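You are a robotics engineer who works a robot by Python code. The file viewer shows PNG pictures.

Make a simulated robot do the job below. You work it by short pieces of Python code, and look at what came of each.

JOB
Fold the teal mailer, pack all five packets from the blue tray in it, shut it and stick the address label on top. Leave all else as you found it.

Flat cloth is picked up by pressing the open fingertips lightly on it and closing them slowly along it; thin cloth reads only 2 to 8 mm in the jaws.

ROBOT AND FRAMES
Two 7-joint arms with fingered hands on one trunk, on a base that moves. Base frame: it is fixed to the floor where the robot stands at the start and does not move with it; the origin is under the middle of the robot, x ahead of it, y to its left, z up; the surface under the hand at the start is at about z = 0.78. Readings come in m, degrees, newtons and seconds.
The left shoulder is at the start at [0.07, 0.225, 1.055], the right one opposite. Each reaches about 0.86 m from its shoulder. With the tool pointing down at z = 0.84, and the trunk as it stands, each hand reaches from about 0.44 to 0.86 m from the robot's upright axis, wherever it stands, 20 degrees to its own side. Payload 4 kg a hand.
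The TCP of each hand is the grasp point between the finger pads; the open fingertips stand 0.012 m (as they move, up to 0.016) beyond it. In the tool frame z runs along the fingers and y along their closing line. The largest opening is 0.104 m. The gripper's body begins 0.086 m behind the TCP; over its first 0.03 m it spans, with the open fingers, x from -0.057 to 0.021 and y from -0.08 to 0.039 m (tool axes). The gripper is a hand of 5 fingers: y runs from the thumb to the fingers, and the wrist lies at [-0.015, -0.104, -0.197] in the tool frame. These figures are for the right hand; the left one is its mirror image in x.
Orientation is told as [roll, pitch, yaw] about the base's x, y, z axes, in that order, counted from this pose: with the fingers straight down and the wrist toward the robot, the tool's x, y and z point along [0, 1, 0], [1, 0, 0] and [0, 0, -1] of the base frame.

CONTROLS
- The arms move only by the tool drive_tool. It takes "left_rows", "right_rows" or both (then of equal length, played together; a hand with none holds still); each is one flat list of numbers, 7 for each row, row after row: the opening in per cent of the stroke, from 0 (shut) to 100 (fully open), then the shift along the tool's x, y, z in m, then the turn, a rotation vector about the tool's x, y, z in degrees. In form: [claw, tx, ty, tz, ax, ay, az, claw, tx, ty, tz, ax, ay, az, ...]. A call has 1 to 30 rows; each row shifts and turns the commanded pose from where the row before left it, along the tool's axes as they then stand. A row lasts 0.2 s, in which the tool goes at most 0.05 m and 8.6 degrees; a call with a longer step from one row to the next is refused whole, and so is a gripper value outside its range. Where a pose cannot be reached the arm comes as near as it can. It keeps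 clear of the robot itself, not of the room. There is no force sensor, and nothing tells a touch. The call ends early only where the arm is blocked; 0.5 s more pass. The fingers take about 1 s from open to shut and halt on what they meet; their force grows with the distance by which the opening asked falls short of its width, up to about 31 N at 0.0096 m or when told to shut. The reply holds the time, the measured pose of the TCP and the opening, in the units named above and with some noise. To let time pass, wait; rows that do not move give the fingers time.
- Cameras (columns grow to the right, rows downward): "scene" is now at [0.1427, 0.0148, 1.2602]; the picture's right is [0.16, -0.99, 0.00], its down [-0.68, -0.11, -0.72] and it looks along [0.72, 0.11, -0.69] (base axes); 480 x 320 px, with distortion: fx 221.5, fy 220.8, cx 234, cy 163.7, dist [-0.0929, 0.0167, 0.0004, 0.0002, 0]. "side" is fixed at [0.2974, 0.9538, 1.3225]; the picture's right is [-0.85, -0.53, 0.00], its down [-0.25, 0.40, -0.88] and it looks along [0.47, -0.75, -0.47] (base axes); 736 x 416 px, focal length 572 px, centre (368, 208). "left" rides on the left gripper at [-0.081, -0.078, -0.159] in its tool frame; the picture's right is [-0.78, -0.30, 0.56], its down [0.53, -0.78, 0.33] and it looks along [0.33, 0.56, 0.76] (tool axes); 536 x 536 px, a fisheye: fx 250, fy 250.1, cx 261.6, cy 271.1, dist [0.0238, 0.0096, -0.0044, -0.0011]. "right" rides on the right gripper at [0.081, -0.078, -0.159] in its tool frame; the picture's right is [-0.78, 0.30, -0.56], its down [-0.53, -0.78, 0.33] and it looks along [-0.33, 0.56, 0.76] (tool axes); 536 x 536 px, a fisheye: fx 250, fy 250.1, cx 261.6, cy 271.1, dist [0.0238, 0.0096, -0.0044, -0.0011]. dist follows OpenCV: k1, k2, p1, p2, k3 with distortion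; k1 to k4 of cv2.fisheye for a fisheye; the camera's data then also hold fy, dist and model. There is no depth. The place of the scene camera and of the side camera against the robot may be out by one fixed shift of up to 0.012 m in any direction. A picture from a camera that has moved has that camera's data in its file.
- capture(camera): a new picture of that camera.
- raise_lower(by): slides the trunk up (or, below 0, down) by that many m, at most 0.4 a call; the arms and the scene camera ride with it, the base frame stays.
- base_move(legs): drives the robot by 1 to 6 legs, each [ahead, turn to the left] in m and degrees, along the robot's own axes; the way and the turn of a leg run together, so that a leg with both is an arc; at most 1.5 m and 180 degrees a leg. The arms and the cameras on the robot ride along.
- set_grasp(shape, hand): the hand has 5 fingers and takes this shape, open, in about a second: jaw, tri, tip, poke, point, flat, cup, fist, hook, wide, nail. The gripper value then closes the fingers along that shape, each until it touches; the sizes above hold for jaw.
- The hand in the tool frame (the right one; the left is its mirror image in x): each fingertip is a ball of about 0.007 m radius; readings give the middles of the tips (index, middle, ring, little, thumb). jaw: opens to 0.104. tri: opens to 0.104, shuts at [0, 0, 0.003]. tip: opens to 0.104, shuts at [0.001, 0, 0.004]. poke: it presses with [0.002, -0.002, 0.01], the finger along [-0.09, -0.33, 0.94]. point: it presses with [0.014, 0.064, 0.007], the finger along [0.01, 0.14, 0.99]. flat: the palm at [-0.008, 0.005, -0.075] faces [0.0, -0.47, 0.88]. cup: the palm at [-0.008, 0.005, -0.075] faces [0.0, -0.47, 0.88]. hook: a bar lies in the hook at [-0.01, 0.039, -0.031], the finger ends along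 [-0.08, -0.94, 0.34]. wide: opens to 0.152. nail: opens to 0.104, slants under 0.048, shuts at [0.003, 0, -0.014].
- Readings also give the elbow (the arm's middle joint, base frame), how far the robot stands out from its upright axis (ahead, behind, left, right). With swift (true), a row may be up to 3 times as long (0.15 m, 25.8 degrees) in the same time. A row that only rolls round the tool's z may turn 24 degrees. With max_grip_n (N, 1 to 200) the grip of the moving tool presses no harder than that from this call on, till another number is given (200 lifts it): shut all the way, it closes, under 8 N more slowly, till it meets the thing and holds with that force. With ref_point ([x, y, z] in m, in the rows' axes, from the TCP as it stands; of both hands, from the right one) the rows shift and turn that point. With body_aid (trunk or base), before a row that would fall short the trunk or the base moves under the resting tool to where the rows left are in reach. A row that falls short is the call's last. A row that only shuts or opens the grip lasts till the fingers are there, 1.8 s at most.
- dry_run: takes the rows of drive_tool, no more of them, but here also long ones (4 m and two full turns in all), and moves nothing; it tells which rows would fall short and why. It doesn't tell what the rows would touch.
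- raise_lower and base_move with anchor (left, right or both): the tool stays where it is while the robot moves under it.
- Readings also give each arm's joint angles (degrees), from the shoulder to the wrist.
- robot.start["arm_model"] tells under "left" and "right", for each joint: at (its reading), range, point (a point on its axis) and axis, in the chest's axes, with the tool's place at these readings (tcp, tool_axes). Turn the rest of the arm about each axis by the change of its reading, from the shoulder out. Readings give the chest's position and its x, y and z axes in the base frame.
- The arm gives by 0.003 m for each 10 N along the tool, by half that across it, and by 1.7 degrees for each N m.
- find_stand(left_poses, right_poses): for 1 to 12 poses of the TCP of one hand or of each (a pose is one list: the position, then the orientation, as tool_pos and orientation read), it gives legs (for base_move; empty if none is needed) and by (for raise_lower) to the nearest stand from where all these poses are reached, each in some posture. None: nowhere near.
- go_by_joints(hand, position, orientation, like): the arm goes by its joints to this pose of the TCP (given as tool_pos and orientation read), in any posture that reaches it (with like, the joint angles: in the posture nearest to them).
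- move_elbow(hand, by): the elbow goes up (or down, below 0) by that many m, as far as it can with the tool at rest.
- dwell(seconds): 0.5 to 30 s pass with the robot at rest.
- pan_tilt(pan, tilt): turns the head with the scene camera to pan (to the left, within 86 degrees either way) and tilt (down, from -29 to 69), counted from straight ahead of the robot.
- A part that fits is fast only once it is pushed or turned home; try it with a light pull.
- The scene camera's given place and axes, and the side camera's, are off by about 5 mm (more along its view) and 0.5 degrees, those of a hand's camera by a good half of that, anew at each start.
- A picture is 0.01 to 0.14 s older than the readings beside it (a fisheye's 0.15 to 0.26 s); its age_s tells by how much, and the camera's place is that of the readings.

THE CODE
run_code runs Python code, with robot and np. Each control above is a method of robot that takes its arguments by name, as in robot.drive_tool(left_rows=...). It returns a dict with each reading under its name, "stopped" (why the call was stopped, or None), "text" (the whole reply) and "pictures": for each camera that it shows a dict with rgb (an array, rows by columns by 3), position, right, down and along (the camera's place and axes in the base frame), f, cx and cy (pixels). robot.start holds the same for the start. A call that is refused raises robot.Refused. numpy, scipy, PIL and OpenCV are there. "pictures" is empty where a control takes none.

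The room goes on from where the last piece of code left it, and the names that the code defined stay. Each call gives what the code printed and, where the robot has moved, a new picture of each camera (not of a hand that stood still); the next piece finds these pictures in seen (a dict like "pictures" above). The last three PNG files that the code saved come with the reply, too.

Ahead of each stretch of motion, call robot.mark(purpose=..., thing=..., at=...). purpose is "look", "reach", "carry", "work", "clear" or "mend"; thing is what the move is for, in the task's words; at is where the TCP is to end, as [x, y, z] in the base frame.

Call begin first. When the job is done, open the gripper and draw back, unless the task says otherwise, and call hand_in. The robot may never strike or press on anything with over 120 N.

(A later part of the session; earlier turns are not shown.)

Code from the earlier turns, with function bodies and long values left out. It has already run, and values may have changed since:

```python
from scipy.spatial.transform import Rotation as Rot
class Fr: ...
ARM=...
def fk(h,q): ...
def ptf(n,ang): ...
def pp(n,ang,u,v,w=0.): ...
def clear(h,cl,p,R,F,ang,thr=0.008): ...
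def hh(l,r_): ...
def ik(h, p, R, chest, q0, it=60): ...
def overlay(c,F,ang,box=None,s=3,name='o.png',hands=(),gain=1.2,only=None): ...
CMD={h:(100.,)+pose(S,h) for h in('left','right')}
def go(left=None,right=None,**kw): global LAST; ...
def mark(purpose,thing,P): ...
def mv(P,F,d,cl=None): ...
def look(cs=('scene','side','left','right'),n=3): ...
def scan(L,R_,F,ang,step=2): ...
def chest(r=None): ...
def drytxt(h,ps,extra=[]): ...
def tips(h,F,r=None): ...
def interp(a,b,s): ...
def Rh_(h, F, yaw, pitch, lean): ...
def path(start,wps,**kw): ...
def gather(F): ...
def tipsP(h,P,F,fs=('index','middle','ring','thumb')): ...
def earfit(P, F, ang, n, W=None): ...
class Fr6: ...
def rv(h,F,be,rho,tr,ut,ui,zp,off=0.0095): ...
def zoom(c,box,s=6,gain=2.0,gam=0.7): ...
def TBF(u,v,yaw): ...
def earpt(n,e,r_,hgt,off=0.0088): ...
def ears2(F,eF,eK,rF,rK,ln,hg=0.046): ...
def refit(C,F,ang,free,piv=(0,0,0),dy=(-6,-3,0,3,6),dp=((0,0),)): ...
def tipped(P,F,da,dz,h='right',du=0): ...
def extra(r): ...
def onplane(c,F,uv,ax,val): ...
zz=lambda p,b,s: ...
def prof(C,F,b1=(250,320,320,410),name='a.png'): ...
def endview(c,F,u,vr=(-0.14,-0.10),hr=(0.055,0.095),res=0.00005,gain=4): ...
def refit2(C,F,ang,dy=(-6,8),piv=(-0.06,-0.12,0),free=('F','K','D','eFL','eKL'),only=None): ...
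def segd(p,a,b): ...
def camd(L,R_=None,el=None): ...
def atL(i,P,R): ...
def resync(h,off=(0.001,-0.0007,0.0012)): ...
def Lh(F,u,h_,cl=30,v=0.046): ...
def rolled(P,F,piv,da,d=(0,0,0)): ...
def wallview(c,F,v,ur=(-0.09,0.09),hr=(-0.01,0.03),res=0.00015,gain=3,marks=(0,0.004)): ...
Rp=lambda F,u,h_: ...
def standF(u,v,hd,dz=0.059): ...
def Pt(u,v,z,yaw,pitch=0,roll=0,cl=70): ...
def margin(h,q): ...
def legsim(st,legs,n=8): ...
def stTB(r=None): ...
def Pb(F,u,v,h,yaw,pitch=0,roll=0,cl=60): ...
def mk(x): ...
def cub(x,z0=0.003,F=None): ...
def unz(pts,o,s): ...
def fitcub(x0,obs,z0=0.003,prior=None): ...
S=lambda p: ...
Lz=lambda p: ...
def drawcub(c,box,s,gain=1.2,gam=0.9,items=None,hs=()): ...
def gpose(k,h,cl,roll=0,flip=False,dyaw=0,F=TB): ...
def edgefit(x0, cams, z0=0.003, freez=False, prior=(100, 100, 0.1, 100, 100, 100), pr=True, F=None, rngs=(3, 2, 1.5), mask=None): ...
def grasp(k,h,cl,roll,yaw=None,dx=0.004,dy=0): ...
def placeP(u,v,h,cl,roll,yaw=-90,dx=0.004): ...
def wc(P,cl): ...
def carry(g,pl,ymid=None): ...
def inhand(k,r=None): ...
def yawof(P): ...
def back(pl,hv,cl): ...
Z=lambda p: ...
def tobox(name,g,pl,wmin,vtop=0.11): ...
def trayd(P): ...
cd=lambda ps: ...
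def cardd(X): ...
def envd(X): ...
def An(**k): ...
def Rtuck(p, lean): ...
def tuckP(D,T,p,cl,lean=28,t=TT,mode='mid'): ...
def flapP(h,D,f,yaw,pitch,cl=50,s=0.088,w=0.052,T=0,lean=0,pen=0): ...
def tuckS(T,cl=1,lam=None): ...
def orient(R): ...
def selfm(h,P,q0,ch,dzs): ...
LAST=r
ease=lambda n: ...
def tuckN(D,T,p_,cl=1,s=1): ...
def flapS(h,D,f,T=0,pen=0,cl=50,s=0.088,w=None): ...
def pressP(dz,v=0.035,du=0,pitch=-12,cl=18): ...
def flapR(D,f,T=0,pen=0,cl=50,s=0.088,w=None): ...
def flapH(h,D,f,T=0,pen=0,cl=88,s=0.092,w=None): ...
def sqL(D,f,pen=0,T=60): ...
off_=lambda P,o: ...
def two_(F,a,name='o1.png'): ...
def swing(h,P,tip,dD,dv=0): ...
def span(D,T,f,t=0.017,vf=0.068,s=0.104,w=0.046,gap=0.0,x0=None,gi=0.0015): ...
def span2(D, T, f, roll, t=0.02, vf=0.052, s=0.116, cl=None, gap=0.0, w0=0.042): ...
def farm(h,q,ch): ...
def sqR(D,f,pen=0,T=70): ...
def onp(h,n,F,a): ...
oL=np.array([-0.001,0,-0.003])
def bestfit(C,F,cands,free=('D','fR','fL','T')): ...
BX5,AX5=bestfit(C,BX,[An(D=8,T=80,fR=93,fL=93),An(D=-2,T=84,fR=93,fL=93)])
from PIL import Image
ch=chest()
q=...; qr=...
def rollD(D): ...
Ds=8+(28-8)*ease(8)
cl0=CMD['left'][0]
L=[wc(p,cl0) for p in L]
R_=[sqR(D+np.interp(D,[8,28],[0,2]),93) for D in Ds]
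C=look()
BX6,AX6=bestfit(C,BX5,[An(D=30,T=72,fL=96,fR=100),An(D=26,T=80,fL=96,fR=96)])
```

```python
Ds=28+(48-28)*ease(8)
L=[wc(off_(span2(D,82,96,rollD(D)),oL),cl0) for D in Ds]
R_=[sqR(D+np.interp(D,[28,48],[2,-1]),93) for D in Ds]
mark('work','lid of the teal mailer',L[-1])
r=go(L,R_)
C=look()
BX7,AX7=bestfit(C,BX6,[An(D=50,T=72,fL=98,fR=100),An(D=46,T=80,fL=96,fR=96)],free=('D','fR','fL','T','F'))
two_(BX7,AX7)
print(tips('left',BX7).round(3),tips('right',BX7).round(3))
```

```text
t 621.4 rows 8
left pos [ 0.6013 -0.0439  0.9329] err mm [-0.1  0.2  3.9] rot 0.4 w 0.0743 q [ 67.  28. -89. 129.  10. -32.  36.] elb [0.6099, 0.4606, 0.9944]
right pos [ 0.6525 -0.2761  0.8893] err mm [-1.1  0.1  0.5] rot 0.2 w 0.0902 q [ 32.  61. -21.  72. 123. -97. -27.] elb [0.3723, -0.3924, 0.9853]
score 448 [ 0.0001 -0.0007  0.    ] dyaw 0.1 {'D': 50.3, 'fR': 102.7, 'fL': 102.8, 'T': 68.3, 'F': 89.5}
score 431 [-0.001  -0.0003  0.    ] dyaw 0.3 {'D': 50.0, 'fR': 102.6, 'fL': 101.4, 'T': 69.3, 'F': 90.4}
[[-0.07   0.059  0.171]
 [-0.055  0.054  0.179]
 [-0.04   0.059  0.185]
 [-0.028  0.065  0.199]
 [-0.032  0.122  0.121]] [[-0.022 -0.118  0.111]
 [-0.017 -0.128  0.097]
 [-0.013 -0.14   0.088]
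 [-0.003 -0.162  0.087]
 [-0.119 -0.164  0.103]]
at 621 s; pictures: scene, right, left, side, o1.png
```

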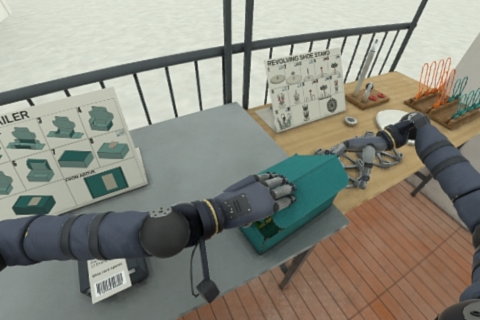

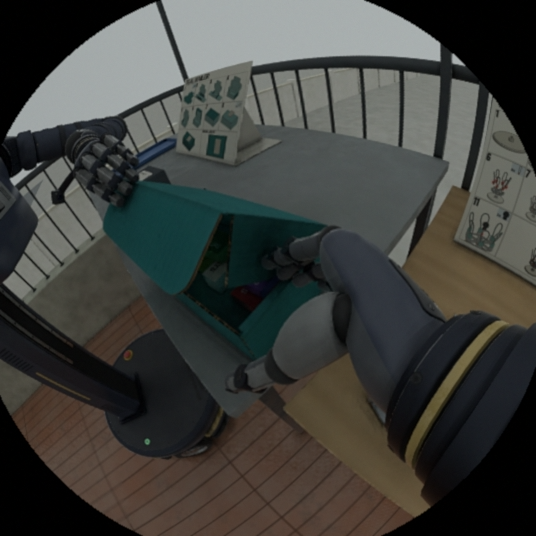

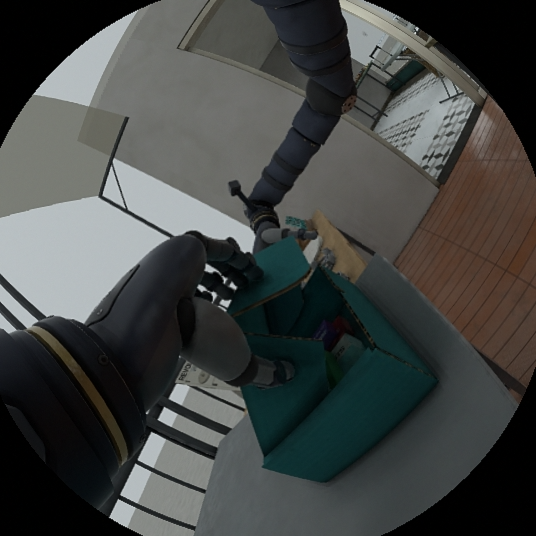

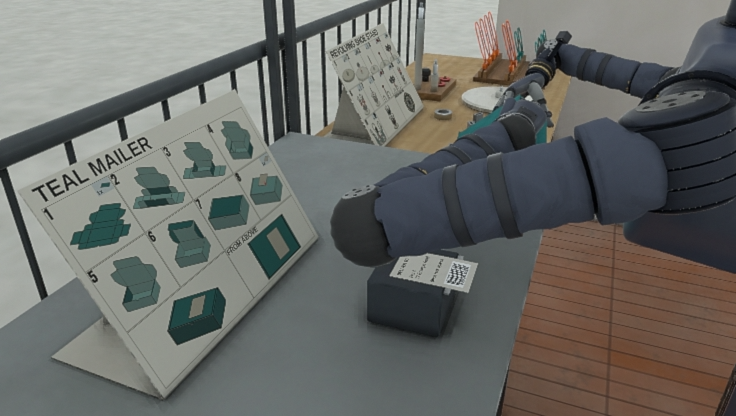

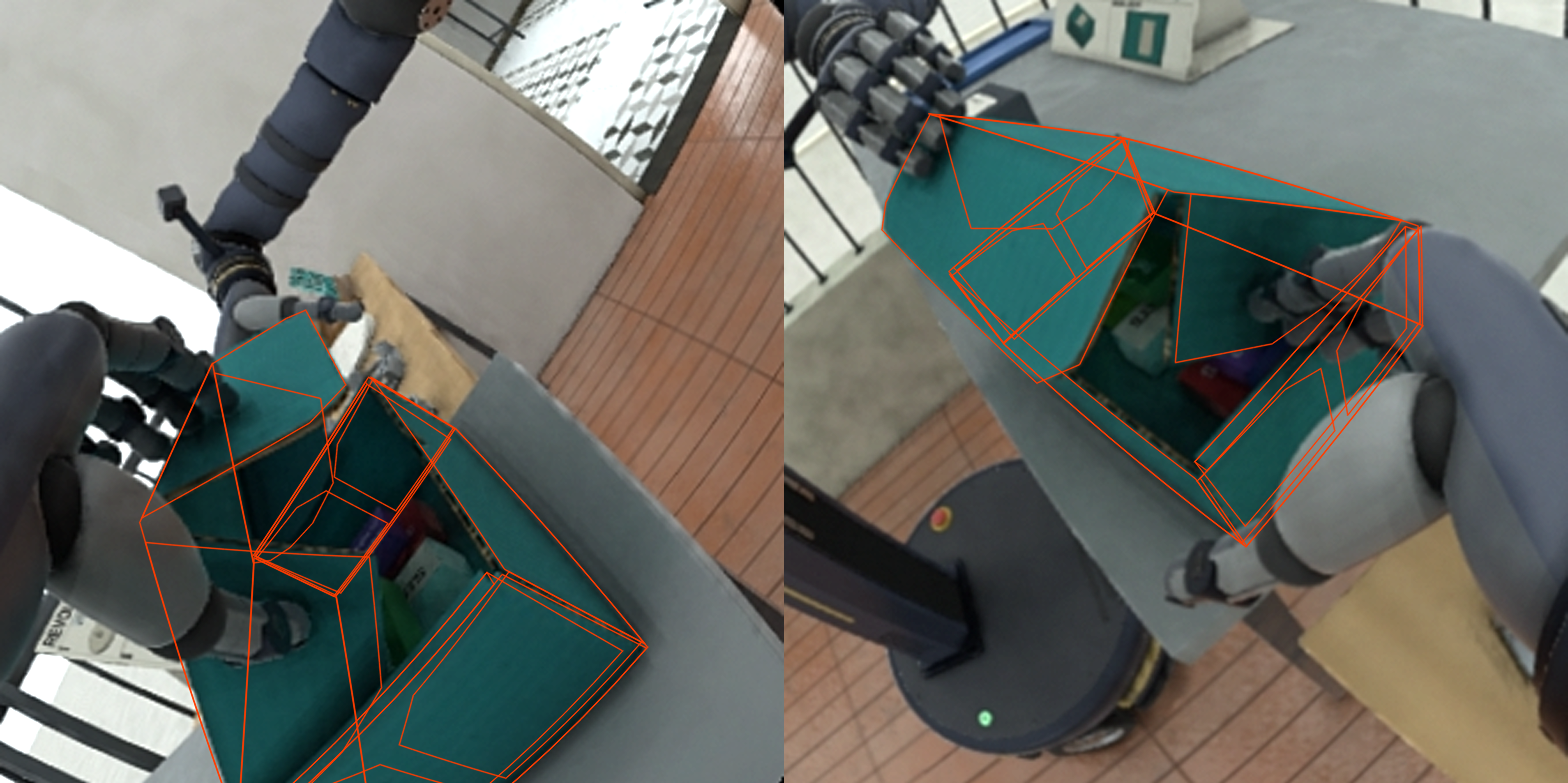

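```python
F7=Fr(np.array(BX6.o),16.7) if True else None
print(BX7.o,BX7.yaw,BX6.o,BX6.yaw)
from scipy.optimize import least_squares
def tk(D,T,F,yaw=20,s=0.105,t=0.048,vt=-0.035,gapT=0.0,gapD=0.0,dm=0.001,cl=None):
    a=An(D=D,T=T);RT,tT=ptf('T',a);RD,tD=ptf('D',a)
    def mk(x): return (x[5] if cl is None else cl,x[:3],Rh_('right',F,yaw,x[3],x[4]))
    def f_(x):
        t4=tipsP('right',mk(x),F);Y=(t4[:3]-tD)@RD;g=-Y[:,2]-0.0013-0.0085;Z=(t4[3]-tT)@RT
        return np.r_[(Y[0,0]-0.161-s)*1000,(g[0]-gapD)*1000,(g[1]-g[0]-dm)*1000,(-Z[2]-0.0013-0.0085-gapT)*1000,(Z[0]-0.321-t)*1000,(Z[1]-vt)*1000]
    s_=least_squares(f_,np.r_[F.w(np.array([-0.04,-0.02,0.15])),5,10,80],x_scale=[.01]*3+[10]*3);return mk(s_.x),s_.x[3:]
ch=chest();print(ch.o)
for yaw in (0,15,25,35):
  for dm in (0.0,-0.005):
    q=np.array(LAST['right_joint angles'])
    for D,T in [(50,68),(54,90),(58,107),(66,100)]:
        P,x=tk(D,T,F7,yaw,dm=dm);q,ep,er,el=ik('right',P[1],P[2],ch,q)
        print(yaw,dm,D,T,np.round(x),np.round(q),'%.0f %.0f'%(ep,er),np.round(el,2),clear('right',*P,F7,An(D=D,T=T,fL=90,fR=90),0.004))
print(ARM['right']['rng'])
```

```text
[ 0.6756 -0.1172  0.7828] 16.831321240014233 [ 0.6753 -0.1166  0.7828] 16.69624739020435
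[0.2357 0.1277 1.1136]
0 0.0 50 68 [-8. -3. 77.] [ 43.  60. -26. 131.  68. -96.  29.] 0 0 [ 0.4  -0.39  1.  ] ['D:middleT -0', 'T:thumbT 0']
0 0.0 54 90 [ 6. -2. 68.] [ 18.  68. -10. 139.  59. -75.  30.] 0 0 [ 0.33 -0.41  1.  ] ['D:indexT 0', 'T:thumbT 0']
0 0.0 58 107 [18. -2. 58.] [ -0.  41.  13. 142.  49. -79.   9.] 2 1 [ 0.29 -0.32  0.87] ['D:indexT -0', 'T:thumbT 0']
0 0.0 66 100 [23. -2. 62.] [ -1.  14.  25. 142.  46. -89. -16.] 5 2 [ 0.3  -0.19  0.79] ['D:indexT -0', 'T:thumbT -0']
0 -0.005 50 68 [-9. 17. 77.] [ 35.  67. -20. 122.  86. -82.  28.] 0 0 [ 0.36 -0.41  1.01] ['D:ringT -6', 'T:thumbT -0']
0 -0.005 54 90 [ 5. 21. 68.] [  6.  61.   6. 127.  81. -71.  19.] 0 0 [ 0.3  -0.39  0.96] ['D:ringT -6', 'T:thumbT 0']
0 -0.005 58 107 [16. 24. 58.] [ -7.  51.  18. 128.  82. -64.   6.] 0 0 [ 0.27 -0.36  0.91] ['D:ringT -6', 'T:thumbT -0']
0 -0.005 66 100 [21. 23. 62.] [-14.  46.  22. 129.  81. -60.  -1.] 0 0 [ 0.24 -0.34  0.89] ['D:ringT -6', 'T:thumbT 0']
15 0.0 50 68 [-8.  8. 82.] [ 41.  62. -23. 123.  84. -89.  14.] 0 0 [ 0.39 -0.4   1.  ] ['D:middleT 0', 'T:thumbT -0']
15 0.0 54 90 [ 5.  9. 72.] [ 15.  63.  -3. 128.  82. -73.   7.] 0 0 [ 0.33 -0.4   0.98] ['D:middleT 0', 'T:thumbT -0']
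15 0.0 58 107 [16.  9. 62.] [ -2.  55.  12. 130.  81. -66.  -4.] 0 0 [ 0.28 -0.38  0.93] ['D:indexT -0', 'T:thumbT -0']
15 0.0 66 100 [21.  6. 66.] [-11.  50.  18. 133.  77. -61. -10.] 0 0 [ 0.25 -0.35  0.9 ] ['D:indexT 0', 'T:thumbT 0']
15 -0.005 50 68 [-9. 28. 82.] [ 38.  63. -23. 112. 100. -84.  12.] 0 0 [ 0.38 -0.4   1.  ] ['D:ringT -5', 'T:thumbT 0']
15 -0.005 54 90 [ 4. 31. 72.] [ 17.  65.  -8. 114. 104. -70.   0.] 0 0 [ 0.33 -0.4   0.98] ['D:ringT -6', 'T:thumbT 0']
15 -0.005 58 107 [15. 34. 62.] [  4.  59.   3. 113. 108. -66. -12.] 0 0 [ 0.3  -0.39  0.95] ['D:ringT -6', 'T:thumbT 0']
15 -0.005 66 100 [20. 30. 66.] [ -5.  56.  11. 116. 106. -63. -18.] 0 0 [ 0.27 -0.38  0.93] ['D:ringT -6', 'T:thumbT 0']
25 0.0 50 68 [-8. 15. 89.] [ 42.  60. -25. 117.  92. -89.   5.] 0 0 [ 0.4  -0.39  1.  ] ['D:middleT -0', 'T:thumbT -0']
25 0.0 54 90 [ 5. 15. 79.] [ 23.  64. -11. 120.  95. -74.  -5.] 0 0 [ 0.34 -0.4   0.98] ['D:middleT 0', 'T:thumbT -0']
25 0.0 58 107 [15. 16. 68.] [  7.  60.   2. 121.  97. -67. -15.] 0 0 [ 0.31 -0.39  0.95] ['D:middleT -0', 'T:thumbT 0']
25 0.0 66 100 [20. 11. 72.] [ -5.  56.  11. 125.  93. -63. -21.] 0 0 [ 0.27 -0.38  0.93] ['D:middleT -0', 'T:thumbT 0']
25 -0.005 50 68 [-9. 34. 89.] [ 41.  59. -26. 105. 106. -89.   4.] 0 0 [ 0.4  -0.39  0.99] ['D:ringT -5', 'T:thumbT -0']
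25 -0.005 54 90 [ 3. 36. 78.] [ 27.  61. -17. 106. 112. -79.  -8.] 0 0 [ 0.36 -0.39  0.98] ['D:ringT -6', 'T:thumbT 0']
25 -0.005 58 107 [13. 38. 67.] [ 17.  59.  -9. 104. 117. -75. -19.] 0 0 [ 0.34 -0.39  0.95] ['D:ringT -6', 'T:thumbP -6']
25 -0.005 66 100 [18. 33. 71.] [  7.  59.  -2. 108. 115. -69. -26.] 0 0 [ 0.31 -0.39  0.95] ['D:ringT -6', 'T:thumbP -1']
35 0.0 50 68 [ -7.  21. 101.] [ 45.  57. -28. 111. 100. -92.  -3.] 0 0 [ 0.42 -0.38  0.99] ['D:indexT -0', 'T:thumbT -0']
35 0.0 54 90 [ 4. 20. 90.] [ 32.  61. -20. 113. 104. -80. -13.] 0 0 [ 0.37 -0.39  0.98] ['D:middleT -0', 'T:thumbT 0']
35 0.0 58 107 [13. 20. 77.] [ 20.  61. -11. 113. 108. -73. -24.] 0 0 [ 0.34 -0.39  0.97] ['D:thumbP -1', 'T:thumbP -1']
35 0.0 66 100 [17. 14. 81.] [  6.  63.  -3. 118. 106. -64. -30.] 0 0 [ 0.3  -0.4   0.97] ['D:middleT 0', 'T:thumbT -0']
35 -0.005 50 68 [ -8.  39. 101.] [ 45.  54. -30.  99. 111. -95.  -2.] 0 0 [ 0.42 -0.37  0.98] ['D:ringT -5', 'T:thumbT -0']
35 -0.005 54 90 [ 3. 40. 89.] [ 35.  56. -23.  99. 115. -88. -13.] 0 0 [ 0.4  -0.38  0.97] ['D:ringT -5', 'T:thumbP -5']
35 -0.005 58 107 [12. 41. 76.] [ 28.  55. -18.  97. 119. -85. -22.] 0 0 [ 0.38 -0.37  0.95] ['D:thumbP -16', 'T:thumbP -16']
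35 -0.005 66 100 [16. 35. 80.] [ 19.  57. -13. 102. 118. -79. -29.] 0 0 [ 0.35 -0.38  0.95] ['D:thumbP -10', 'T:thumbP -10']
[[ -66.  170.]
 [ -23.  147.]
 [-147.  147.]
 [   2.  144.]
 [-164.  164.]
 [-115.  115.]
 [-172.  172.]]
at 621 s; pictures: none, as the robot has not moved
```

```python
F7=Fr(np.array([0.6755,-0.1169,0.7828]),16.75)
a50=An(D=50,T=68,fL=90,fR=90)
YW=18;VT=-0.03
Pa,_=tk(50,68,F7,YW,vt=VT,gapD=0.014,gapT=0.014,dm=0);Pb,xb=tk(50,68,F7,YW,vt=VT,gapD=-0.002,gapT=0.004,dm=0);print(xb,Pa[0])
Pa=wc(Pa,Pb[0]) if False else Pa
P0=CMD['right']
w1=mv(P0,F7,[0,-0.018,0.012])
w2=interp(w1,Pa,0.45);w2=(P0[0],F7.w(np.array([F7.l(Pa[1])[0]-0.008,-0.135,F7.l(Pa[1])[2]+0.012])),w2[2])
w3=mv(wc(Pa,P0[0]),F7,[0,-0.012,0.006])
RA=path(P0,[w1+(0.015,),w2,w3,wc(Pb,Pb[0])+(0.01,)],v=0.035)
print(len(RA),P0[0],Pb[0]);scan(None,RA,F7,a50,1)
print(drytxt('right',RA))
def bs(F,pitch,roll,vi=-0.05,ht=0.025,gap=0.001):
    Rr=F.R@Rot.from_euler('y',roll,degrees=True).as_matrix()@F.R.T
    def mk(x): return (100,x[:3],Rr@Rh_('left',F,x[3],pitch,0))
    def f_(x):
        t4=tipsP('left',mk(x),F);u=0.085+0.0085+gap
        return np.r_[t4[0,0]-u,t4[3,0]-u,t4[0,1]-vi,t4[3,2]-ht]*1000
    s_=least_squares(f_,np.r_[F.w(np.array([0.1,0,0.05])),88],x_scale=[.01]*3+[10]);return mk(s_.x),s_.x[3]
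for pitch in (10,15,20,25):
  for roll in (0,10,20):
    P,yw=bs(F7,pitch,roll,ht=0.02);q,ep,er,el=ik('left',P[1],P[2],ch,np.array(LAST['left_joint angles']))
    print(pitch,roll,'%.0f'%yw,np.round(q),'%.0f'%ep,np.round(el,2),tipsP('left',P,F7)[:,2].round(3),clear('left',*P,F7,a50,0.012),hh(P,Pb))
```

```text
[-10.5803  10.061   85.1642] 99.67872938109434
11 88 85.16421778835668
0  [] middleT-indexT 186
1  [] middleT-indexT 187
2  ['fR:indexT 8'] ringT-indexT 178
3  [] ringT-indexT 165
4  [] ringT-indexT 152
5  [] ringT-indexT 126
6  [] ringT-indexT 95
7  [] ringT-indexT 72
8  [] ringT-indexT 63
9  ['D:indexT 7'] ringT-indexP 59
10  ['D:middleT -2', 'T:thumbT 4'] ringT-indexP 56
10  ['D:middleT -2', 'T:thumbT 4'] ringT-indexP 56
every row is in reach
10 0 87 [ 69.   7. -82.  79.  64. -44.   5.] 0 [0.63 0.35 1.  ] [0.04  0.039 0.043 0.02 ] ['K:thumbP -10', 'D:thumbP -10', 'fL:cam 7'] palm-ringT 56
10 10 89 [ 65.   5. -74.  71.  78. -48.  -8.] 0 [0.62 0.34 0.98] [0.04  0.036 0.037 0.02 ] ['K:thumbP -2', 'D:thumbP -1'] palm-ringT 69
10 20 91 [ 62.   3. -68.  62.  89. -54. -18.] 0 [0.62 0.32 0.97] [0.041 0.034 0.032 0.02 ] ['K:thumbT 2', 'D:thumbP 8'] palm-ringT 82
15 0 87 [ 70.  10. -86.  81.  64. -36.   8.] 0 [0.63 0.36 1.  ] [0.05  0.049 0.053 0.02 ] ['K:thumbP -10', 'D:thumbP -10', 'fL:cam 5'] palm-ringT 55
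15 10 90 [ 62.   7. -71.  74.  77. -45. -10.] 0 [0.62 0.35 0.96] [0.05  0.046 0.047 0.02 ] ['K:thumbP -2', 'D:thumbP -1'] palm-ringT 68
15 20 92 [ 63.   6. -71.  65.  96. -47. -22.] 0 [0.62 0.34 0.97] [0.052 0.045 0.043 0.02 ] ['K:indexT 2', 'D:thumbP 8'] palm-ringM 81
20 0 87 [ 73.  12. -92.  84.  61. -26.  15.] 0 [0.64 0.37 1.02] [0.06  0.059 0.063 0.02 ] ['K:thumbP -10', 'D:thumbP -10', 'fL:cam 6'] palm-ringT 55
20 10 91 [ 60.   9. -72.  76.  79. -39. -13.] 0 [0.61 0.36 0.96] [0.06  0.056 0.057 0.02 ] ['K:thumbP -2', 'D:thumbP -1'] palm-ringM 68
20 20 94 [ 61.   7. -70.  66. 100. -44. -27.] 0 [0.61 0.35 0.96] [0.062 0.055 0.054 0.02 ] ['K:indexT 2', 'D:indexT 7'] palm-ringM 81
25 0 87 [  81.   12. -105.   85.   46.  -14.   40.] 0 [0.65 0.37 1.06] [0.069 0.068 0.072 0.02 ] ['K:thumbP -11', 'D:thumbP -11', 'fL:cam 9'] palm-middleM 55
25 10 91 [ 62.  12. -77.  77.  87. -31. -16.] 0 [0.62 0.37 0.97] [0.07  0.066 0.067 0.02 ] ['K:thumbP -2', 'D:thumbP -1'] palm-ringM 68
25 20 96 [ 61.   9. -73.  67. 109. -38. -36.] 0 [0.61 0.36 0.96] [0.072 0.066 0.064 0.02 ] ['K:indexT 2', 'D:indexT 3'] indexP-ringT 79
at 621 s; pictures: scene, side
```

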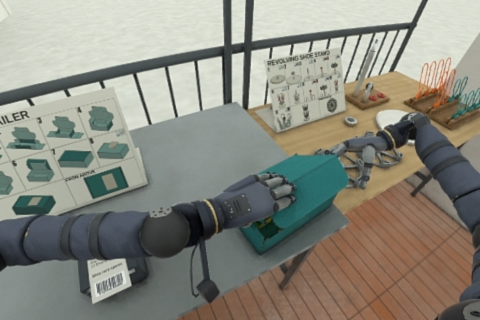

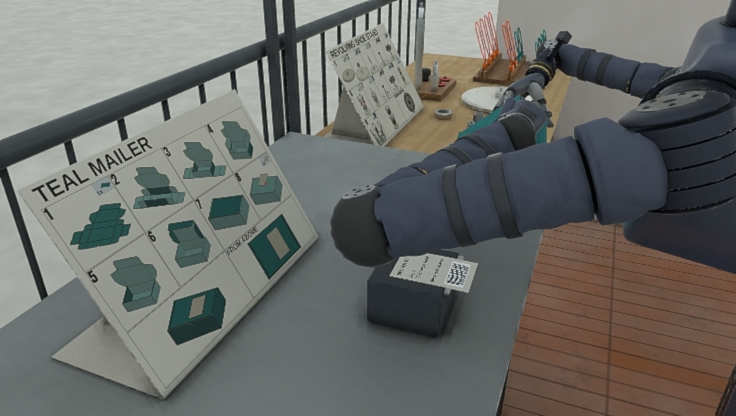

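```python
RA=[wc(p,88) for p in RA]
Pb88,_=tk(50,68,F7,YW,vt=VT,gapD=-0.002,gapT=0.0065,dm=0);print(Pb88[0])
RA=path(P0,[w1+(0.015,),w2,w3,wc(Pb88,88)+(0.01,)],v=0.035)
mark('reach','lid and tuck of the teal mailer',RA[-1])
r=go(None,RA)
C=look()
BX8,AX8=bestfit(C,F7,[An(D=51,T=68,fL=100,fR=90)],free=('D','fR','fL','T'))
two_(BX8,AX8)
print(onp('right','D',BX8,AX8),onp('right','T',BX8,AX8))
```

```text
86.74422035026126
t 624.0 rows 11
left pos [ 0.6015 -0.044   0.9324] err mm [0.1 0.1 3.4] rot 0.5 w 0.0745 q [ 67.  28. -89. 128.  10. -32.  36.] elb [0.6099, 0.4606, 0.9944]
right pos [ 0.6429 -0.1392  0.9448] err mm [0.5 2.6 0.8] rot 0.1 w 0.0889 q [ 48.  62. -32. 121.  88. -89.  14.] elb [0.4011, -0.3967, 1.0206]
score 304 [ 0.001  -0.0012  0.    ] dyaw 0.4 {'D': 51.0, 'fR': 74.7, 'fL': 101.1, 'T': 68.8}
[[ 0.1052  0.0118 -0.0096]
 [ 0.0982 -0.0043 -0.0093]
 [ 0.0958 -0.0198 -0.0132]
 [ 0.098  -0.037  -0.0298]
 [ 0.1938 -0.0257  0.0361]] [[-0.0288  0.0118  0.0476]
 [-0.031  -0.0043  0.0543]
 [-0.0355 -0.0198  0.0551]
 [-0.0502 -0.037   0.047 ]
 [ 0.0459 -0.0257 -0.0184]]
at 624 s; pictures: scene, right, side, o1.png
```

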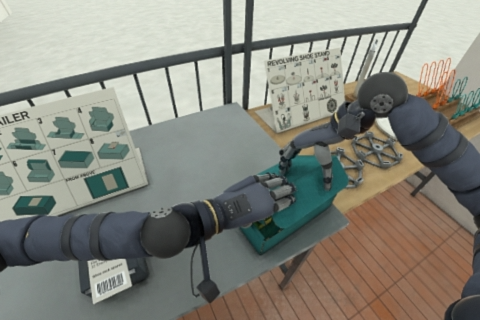

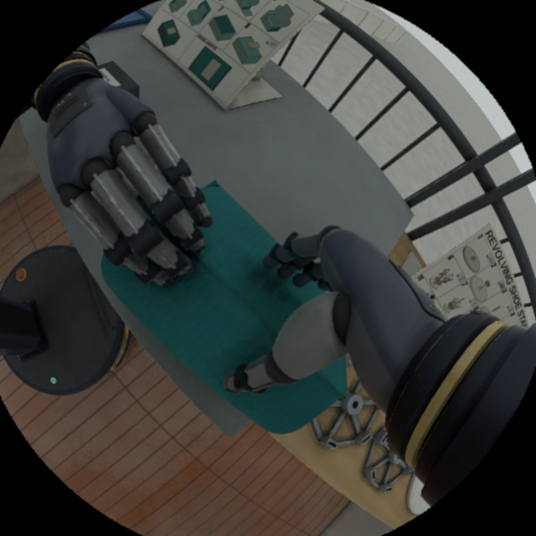

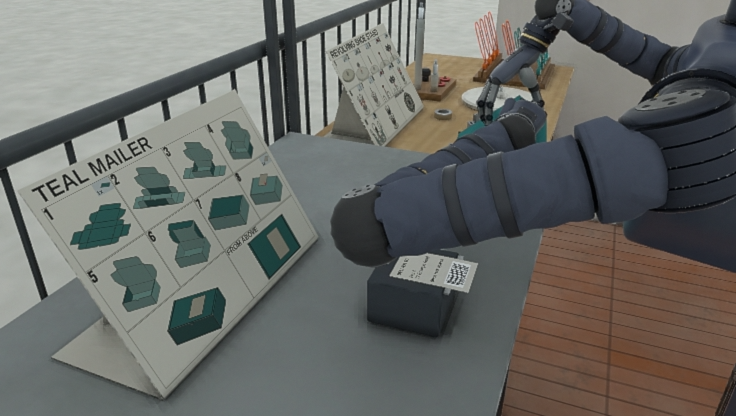

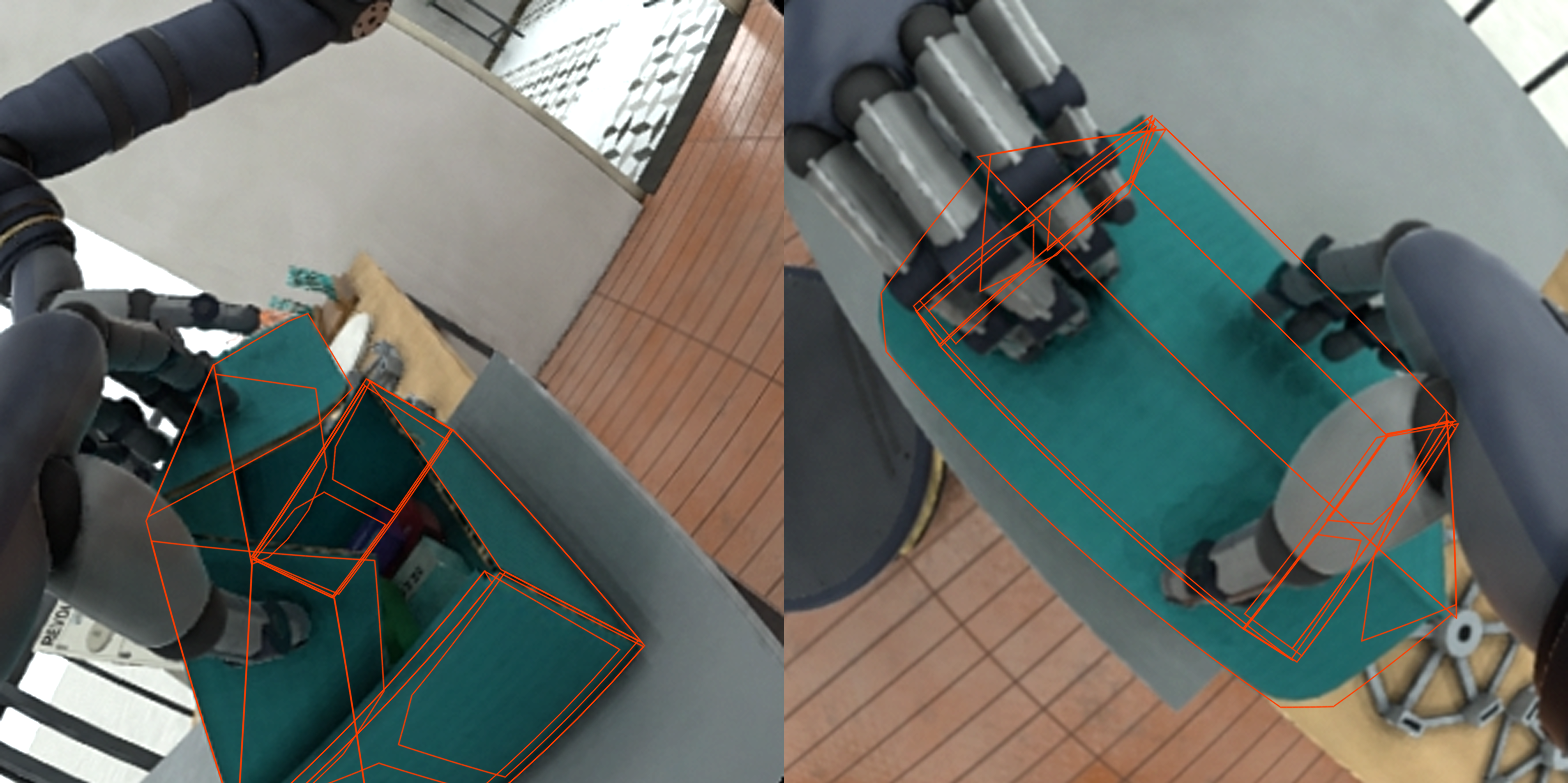

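```python
a51=An(D=51,T=68,fL=88,fR=88)
PB,yw=bs(F7,15,18,ht=0.028,gap=0.002)
P0=CMD['left']
l1=mv(P0,F7,[0.002,0.006,0.016],cl=95)
l2=interp(l1,PB,0.45);l2=(100,F7.w(np.array([0.04,0.085,0.185])),l2[2])
l3=interp(l1,PB,0.85);l3=(100,F7.w(np.array([0.115,0.04,0.13])),l3[2])
l4=mv(PB,F7,[0.012,0,0.012])
LB=path(P0,[l1+(0.012,),l2,l3,l4,PB+(0.008,)],v=0.04)
print(len(LB));scan(LB,None,F7,a51,1)
q=np.array(LAST['left_joint angles'])
def armclr(h,q,ch):
    pts=ch.w(fk(h,q)[2]);X=np.vstack([np.linspace(pts[1],pts[3],12),np.linspace(pts[3],pts[5],12)]);D=envd(X);return {k:round((v.min()-0.055)*1000) for k,v in D.items() if v.min()<0.2}
for P in LB[::2]+[LB[-1]]:
    q,ep,er,el=ik('left',P[1],P[2],ch,q);print(np.round(q),round(ep),el.round(3),armclr('left',q,ch))
print(drytxt('left',LB))
zoom(C['left'],(250,220,420,380),6,3.0,0.7)
```

```text
13
0 ['fL:thumbT 6']  littleT-palm 55
1 []  ringT-palm 53
2 []  ringT-palm 36
3 []  middleT-indexP 23
4 []  indexT-indexP 17
5 []  indexT-indexP 29
6 []  indexT-ringP 53
7 []  indexT-ringM 70
8 []  indexP-ringM 76
9 []  palm-ringM 83
10 []  palm-ringM 83
11 []  palm-ringM 81
12 ['K:thumbT 3', 'D:thumbP 6']  palm-ringM 76
12 ['K:thumbT 3', 'D:thumbP 6']  palm-ringM 76
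[ 68.  28. -89. 130.  11. -33.  36.] 0 [0.609 0.465 1.002] {'printer': 96, 'label': 97}
[ 76.  30. -89. 128.  22. -30.  37.] 0 [0.618 0.474 1.042] {'printer': 133, 'label': 133}
[ 92.  29. -97. 113.  63. -19.  23.] 0 [0.628 0.47  1.121] {}
[ 81.  22. -84.  92.  98. -33. -10.] 0 [0.638 0.432 1.069] {}
[ 76.  13. -83.  75. 105. -40. -18.] 0 [0.641 0.381 1.037] {'printer': 124, 'label': 125}
[ 72.   7. -83.  65. 107. -40. -23.] 0 [0.636 0.347 1.012] {'printer': 92, 'label': 95}
[ 71.   8. -84.  67. 105. -39. -21.] 0 [0.635 0.35  1.008] {'table': 142, 'printer': 86, 'label': 89}
[ 71.   8. -84.  67. 105. -39. -21.] 0 [0.635 0.35  1.008] {'table': 142, 'printer': 86, 'label': 89}
every row is in reach
at 624 s; pictures: scene, side
```

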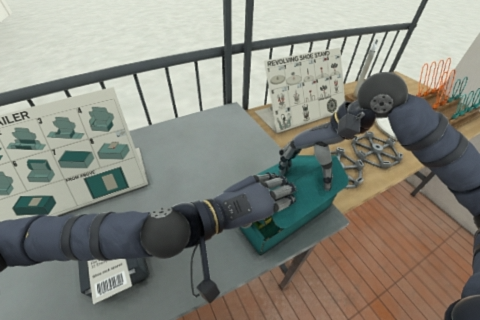

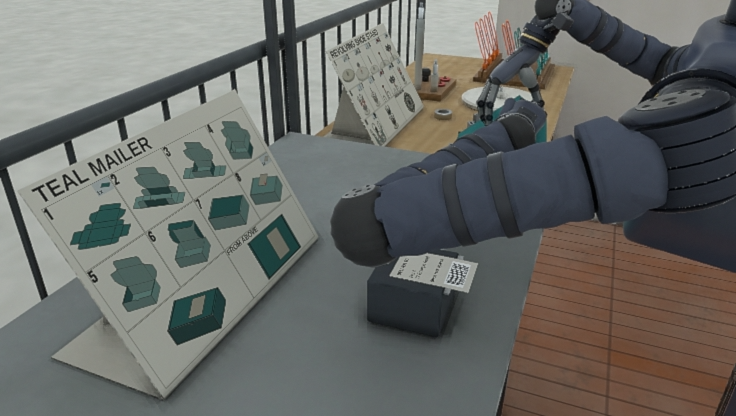

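```python
l2=(100,F7.w(np.array([0.04,0.102,0.182])),l2[2]);l3=(100,F7.w(np.array([0.118,0.048,0.128])),l3[2])
LB=path(P0,[l1+(0.012,),l2,l3,l4,PB+(0.008,)],v=0.04)
scan(LB,None,F7,a51,1)
mark('reach','back wall of the teal mailer (to steady it)',LB[-1])
r=go(LB,None)
C=look()
BX8,AX8=bestfit(C,F7,[An(D=51,T=66,fL=88,fR=88)],free=('D','T'))
a_=overlay(C['right'],BX8,AX8,(60,130,400,470),2.305,None,(),1.8);b=overlay(C['scene'],BX8,AX8,(220,120,380,280),783/160,None,(),1.3)
Image.fromarray(np.hstack([b[:783],a_[:783]])).save('o1.png')
print(onp('right','D',BX8,AX8),tips('left',BX8).round(4))
```

```text
0 ['fL:thumbT 6']  littleT-palm 55
1 []  ringT-palm 53
2 []  ringT-palm 41
3 []  middleT-indexP 34
4 []  indexT-indexP 32
5 []  indexT-indexP 37
6 []  indexT-middleP 60
7 []  indexT-ringM 74
8 []  indexP-ringM 78
9 []  indexP-ringM 84
10 []  palm-ringM 83
11 []  palm-ringM 81
12 ['K:thumbT 3', 'D:thumbP 6']  palm-ringM 76
12 ['K:thumbT 3', 'D:thumbP 6']  palm-ringM 76
t 627.0 rows 13
left pos [ 0.7699 -0.0812  0.8292] err mm [ 1.7 -0.1  1.4] rot 0.4 w 0.0988 q [ 101.   -4. -138.   67.   31.   25.   98.] elb [0.6439, 0.2869, 1.1563]
right pos [ 0.6418 -0.1404  0.9468] err mm [-0.6  1.4  2.8] rot 0.4 w 0.0909 q [ 49.  62. -32. 121.  88. -89.  14.] elb [0.4007, -0.3963, 1.0179]
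score 530 [-0.0021 -0.0002  0.    ] dyaw 0.1 {'D': 48.4, 'T': 64.1}
[[ 0.1044  0.0093 -0.0072]
 [ 0.0986 -0.0061 -0.0077]
 [ 0.0963 -0.0215 -0.0117]
 [ 0.0993 -0.0388 -0.0283]
 [ 0.1918 -0.028   0.0422]] [[ 0.0986 -0.0506  0.0608]
 [ 0.1155 -0.0514  0.0546]
 [ 0.1314 -0.0511  0.0517]
 [ 0.1507 -0.0422  0.064 ]
 [ 0.0985  0.0632  0.0292]]
at 627 s; pictures: scene, left, side, o1.png
```

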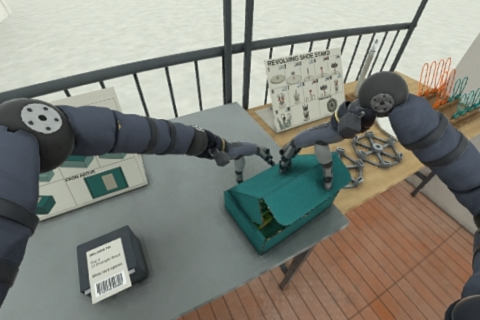

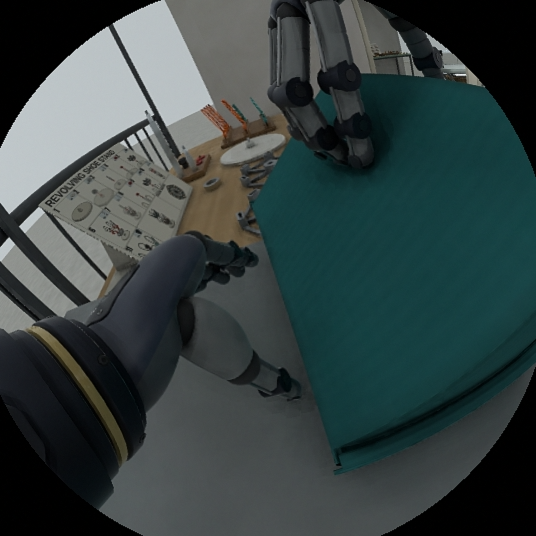

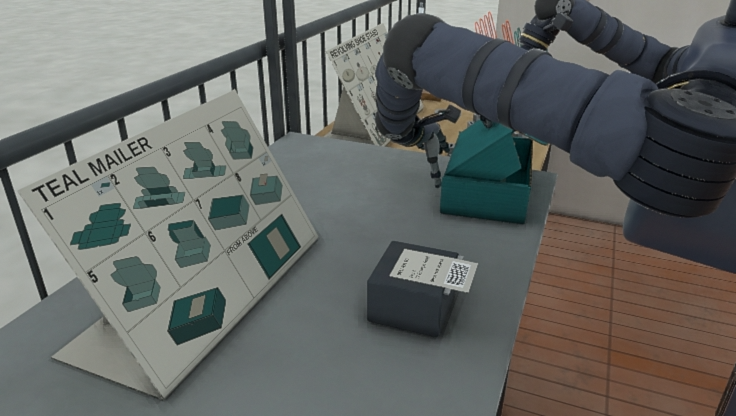

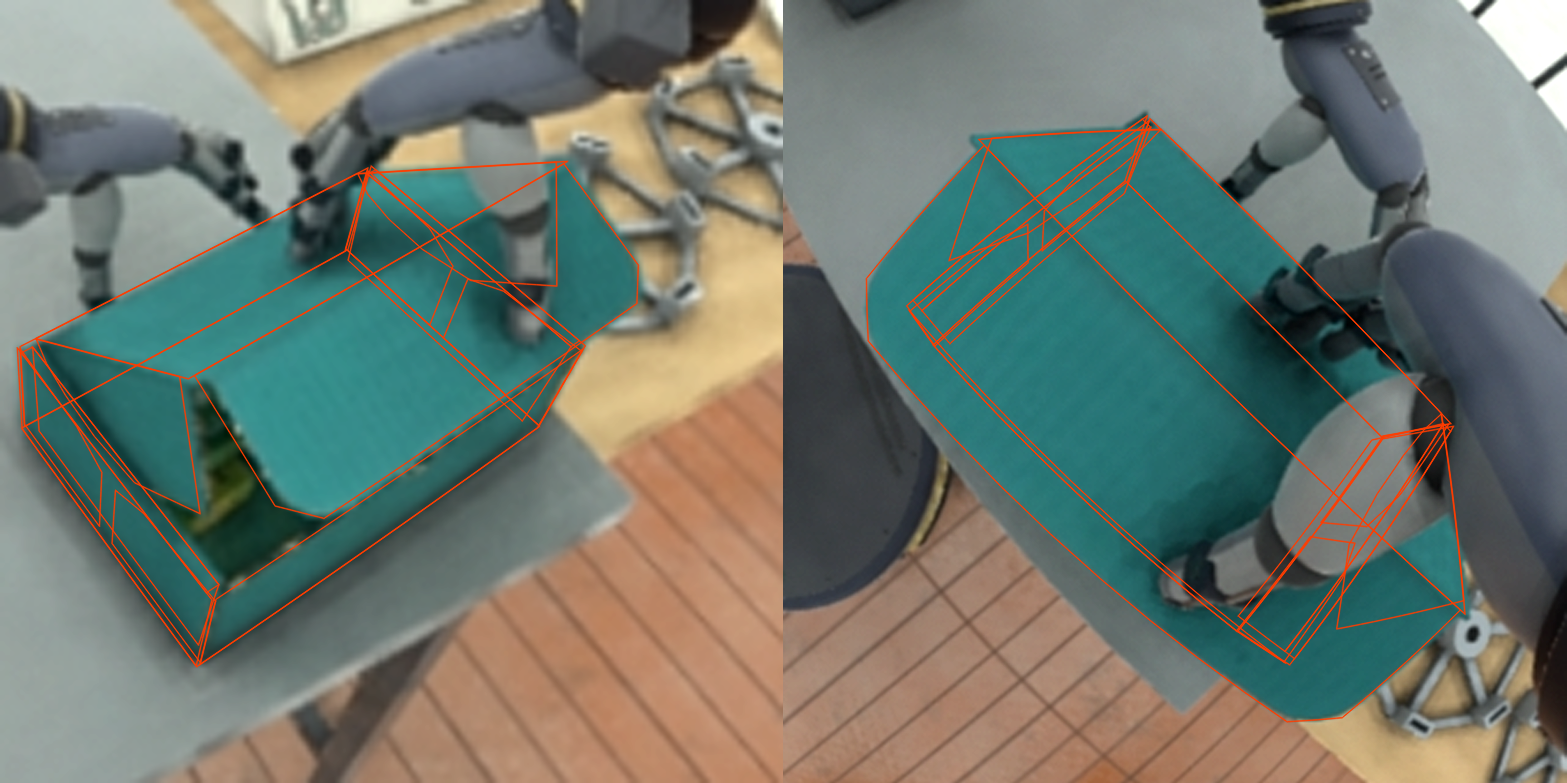

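```python
F8=Fr(F7.w(np.array([-0.001,0,0])),16.8)
oR=-F8.R@np.array([0,0.001,0.0015])
seq=[(51,66),(51.5,73),(52,80),(52.5,87),(53.2,94),(54,101),(55,107),(56,112)]
R_=[off_(tk(D,T,F8,YW,vt=VT,gapD=-0.001,dm=0)[0],oR) for D,T in seq]
print([round(p[0],1) for p in R_])
cls=np.linspace(88,R_[-1][0],len(R_)+1)[1:];print(cls)
R_=[off_(tk(D,T,F8,YW,vt=VT,gapD=-0.001,dm=0,cl=c)[0],oR) for (D,T),c in zip(seq,cls)]
for P,(D,T) in zip(R_,seq): print(np.round(tipsP('right',P,F8)[[0,3]],4).tolist(),clear('right',*P,F8,An(D=D,T=T,fL=88,fR=88),0.003),hh(CMD['left'],P))
print(drytxt('right',R_))
```

```text
[np.float64(84.0), np.float64(81.3), np.float64(78.2), np.float64(74.7), np.float64(70.8), np.float64(66.6), np.float64(62.7), np.float64(59.3)]
[84.4159 80.8318 77.2477 73.6636 70.0795 66.4954 62.9113 59.3272]
[[0.0068, 0.0061, 0.1466], [-0.0877, -0.031, 0.1612]] ['D:indexT -2', 'T:thumbT -1'] palm-ringM 78
[[0.0058, 0.0052, 0.146], [-0.0859, -0.031, 0.1541]] ['D:middleT -2', 'T:thumbT -1'] palm-ringM 79
[[0.0049, 0.0041, 0.1453], [-0.0835, -0.031, 0.1474]] ['D:middleT -2', 'T:thumbT -1'] palm-ringM 81
[[0.0043, 0.003, 0.1446], [-0.0806, -0.031, 0.1411]] ['D:middleT -3', 'T:thumbT -1'] palm-ringT 81
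[[0.0036, 0.0017, 0.1436], [-0.0774, -0.031, 0.1348]] ['D:middleT -2', 'T:thumbT -1'] palm-ringT 82
[[0.0029, 0.0003, 0.1425], [-0.0739, -0.031, 0.1288]] ['D:middleT -2', 'T:thumbT -1'] indexP-ringT 82
[[0.0019, -0.0011, 0.1411], [-0.0706, -0.031, 0.1234]] ['D:indexT -2', 'T:thumbT -0'] indexP-ringT 83
[[0.0006, -0.0025, 0.1396], [-0.0674, -0.031, 0.119]] ['D:indexT -2', 'T:thumbT -0'] indexP-ringT 83
every row is in reach
at 627 s; pictures: scene, side
```

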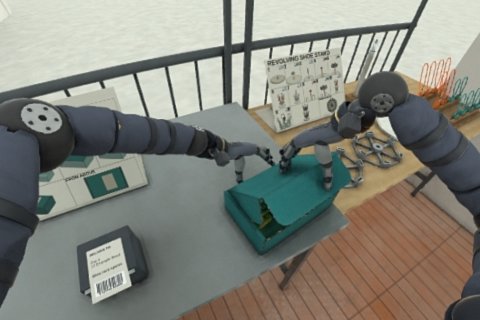

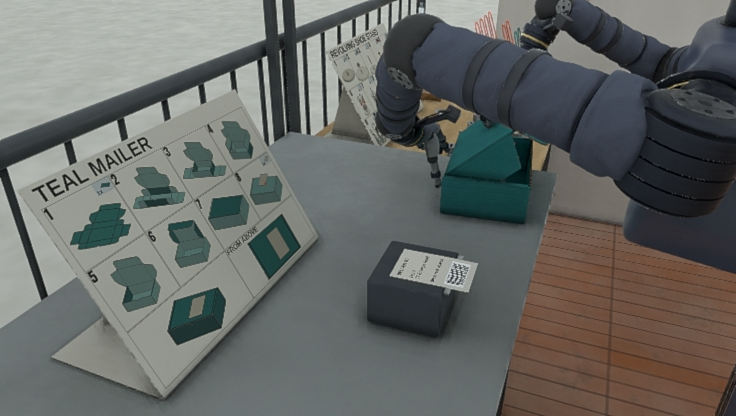

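```python
R_=[mv(P,F8,[0,0.004*(i+1)/8,0]) for i,P in enumerate(R_)]
L=[mv(CMD['left'],F8,[-0.004*min(1,(i+1)/2),0,0]) for i in range(8)]
mark('work','tuck of the teal mailer',R_[-1])
r=go(L,R_)
C=look()
BX9,AX9=bestfit(C,F8,[An(D=54,T=108,fL=88,fR=88),An(D=52,T=100,fL=88,fR=88)],free=('D','T'))
def three(F,a):
    a_=overlay(C['right'],F,a,(60,130,400,470),2.305,None,(),1.8);b=overlay(C['scene'],F,a,(220,120,380,280),783/160,None,(),1.3)
    Image.fromarray(np.hstack([b[:783],a_[:783]])).save('o1.png')
    Image.fromarray(overlay(C['side'],F,a,(420,100,570,240),6,None,(),1.8)).save('o2.png')
three(BX9,AX9)
print(onp('right','D',BX9,AX9)[:2],onp('right','T',BX9,AX9)[4],tips('left',BX9).round(4)[[0,4]],pp('T',AX9,0.394,0))
```

```text
t 629.0 rows 8
left pos [ 0.7652 -0.0827  0.8297] err mm [ 0.8 -0.4  1.9] rot 0.4 w 0.0989 q [ 100.   -3. -136.   68.   28.   24.  100.] elb [0.6442, 0.2943, 1.1561]
right pos [ 0.6477 -0.1424  0.9149] err mm [-0.4 -0.3  0.6] rot 0.4 w 0.0643 q [ 11.  86. -18. 127. 102. -36.  -9.] elb [0.2905, -0.4308, 1.095]
score 578 [0.0051 0.0006 0.    ] dyaw 0.3 {'D': 55.1, 'T': 105.6}
score 571 [0.0051 0.0005 0.    ] dyaw 0.5 {'D': 54.8, 'T': 105.0}
[[ 0.1077  0.0024 -0.0029]
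 [ 0.1006 -0.0139 -0.0027]] [ 0.0553 -0.0276 -0.0085] [[ 0.0871 -0.0519  0.0613]
 [ 0.0882  0.0634  0.0301]] [-0.0706  0.      0.0984]
at 629 s; pictures: scene, right, left, side, o1.png, o2.png
```

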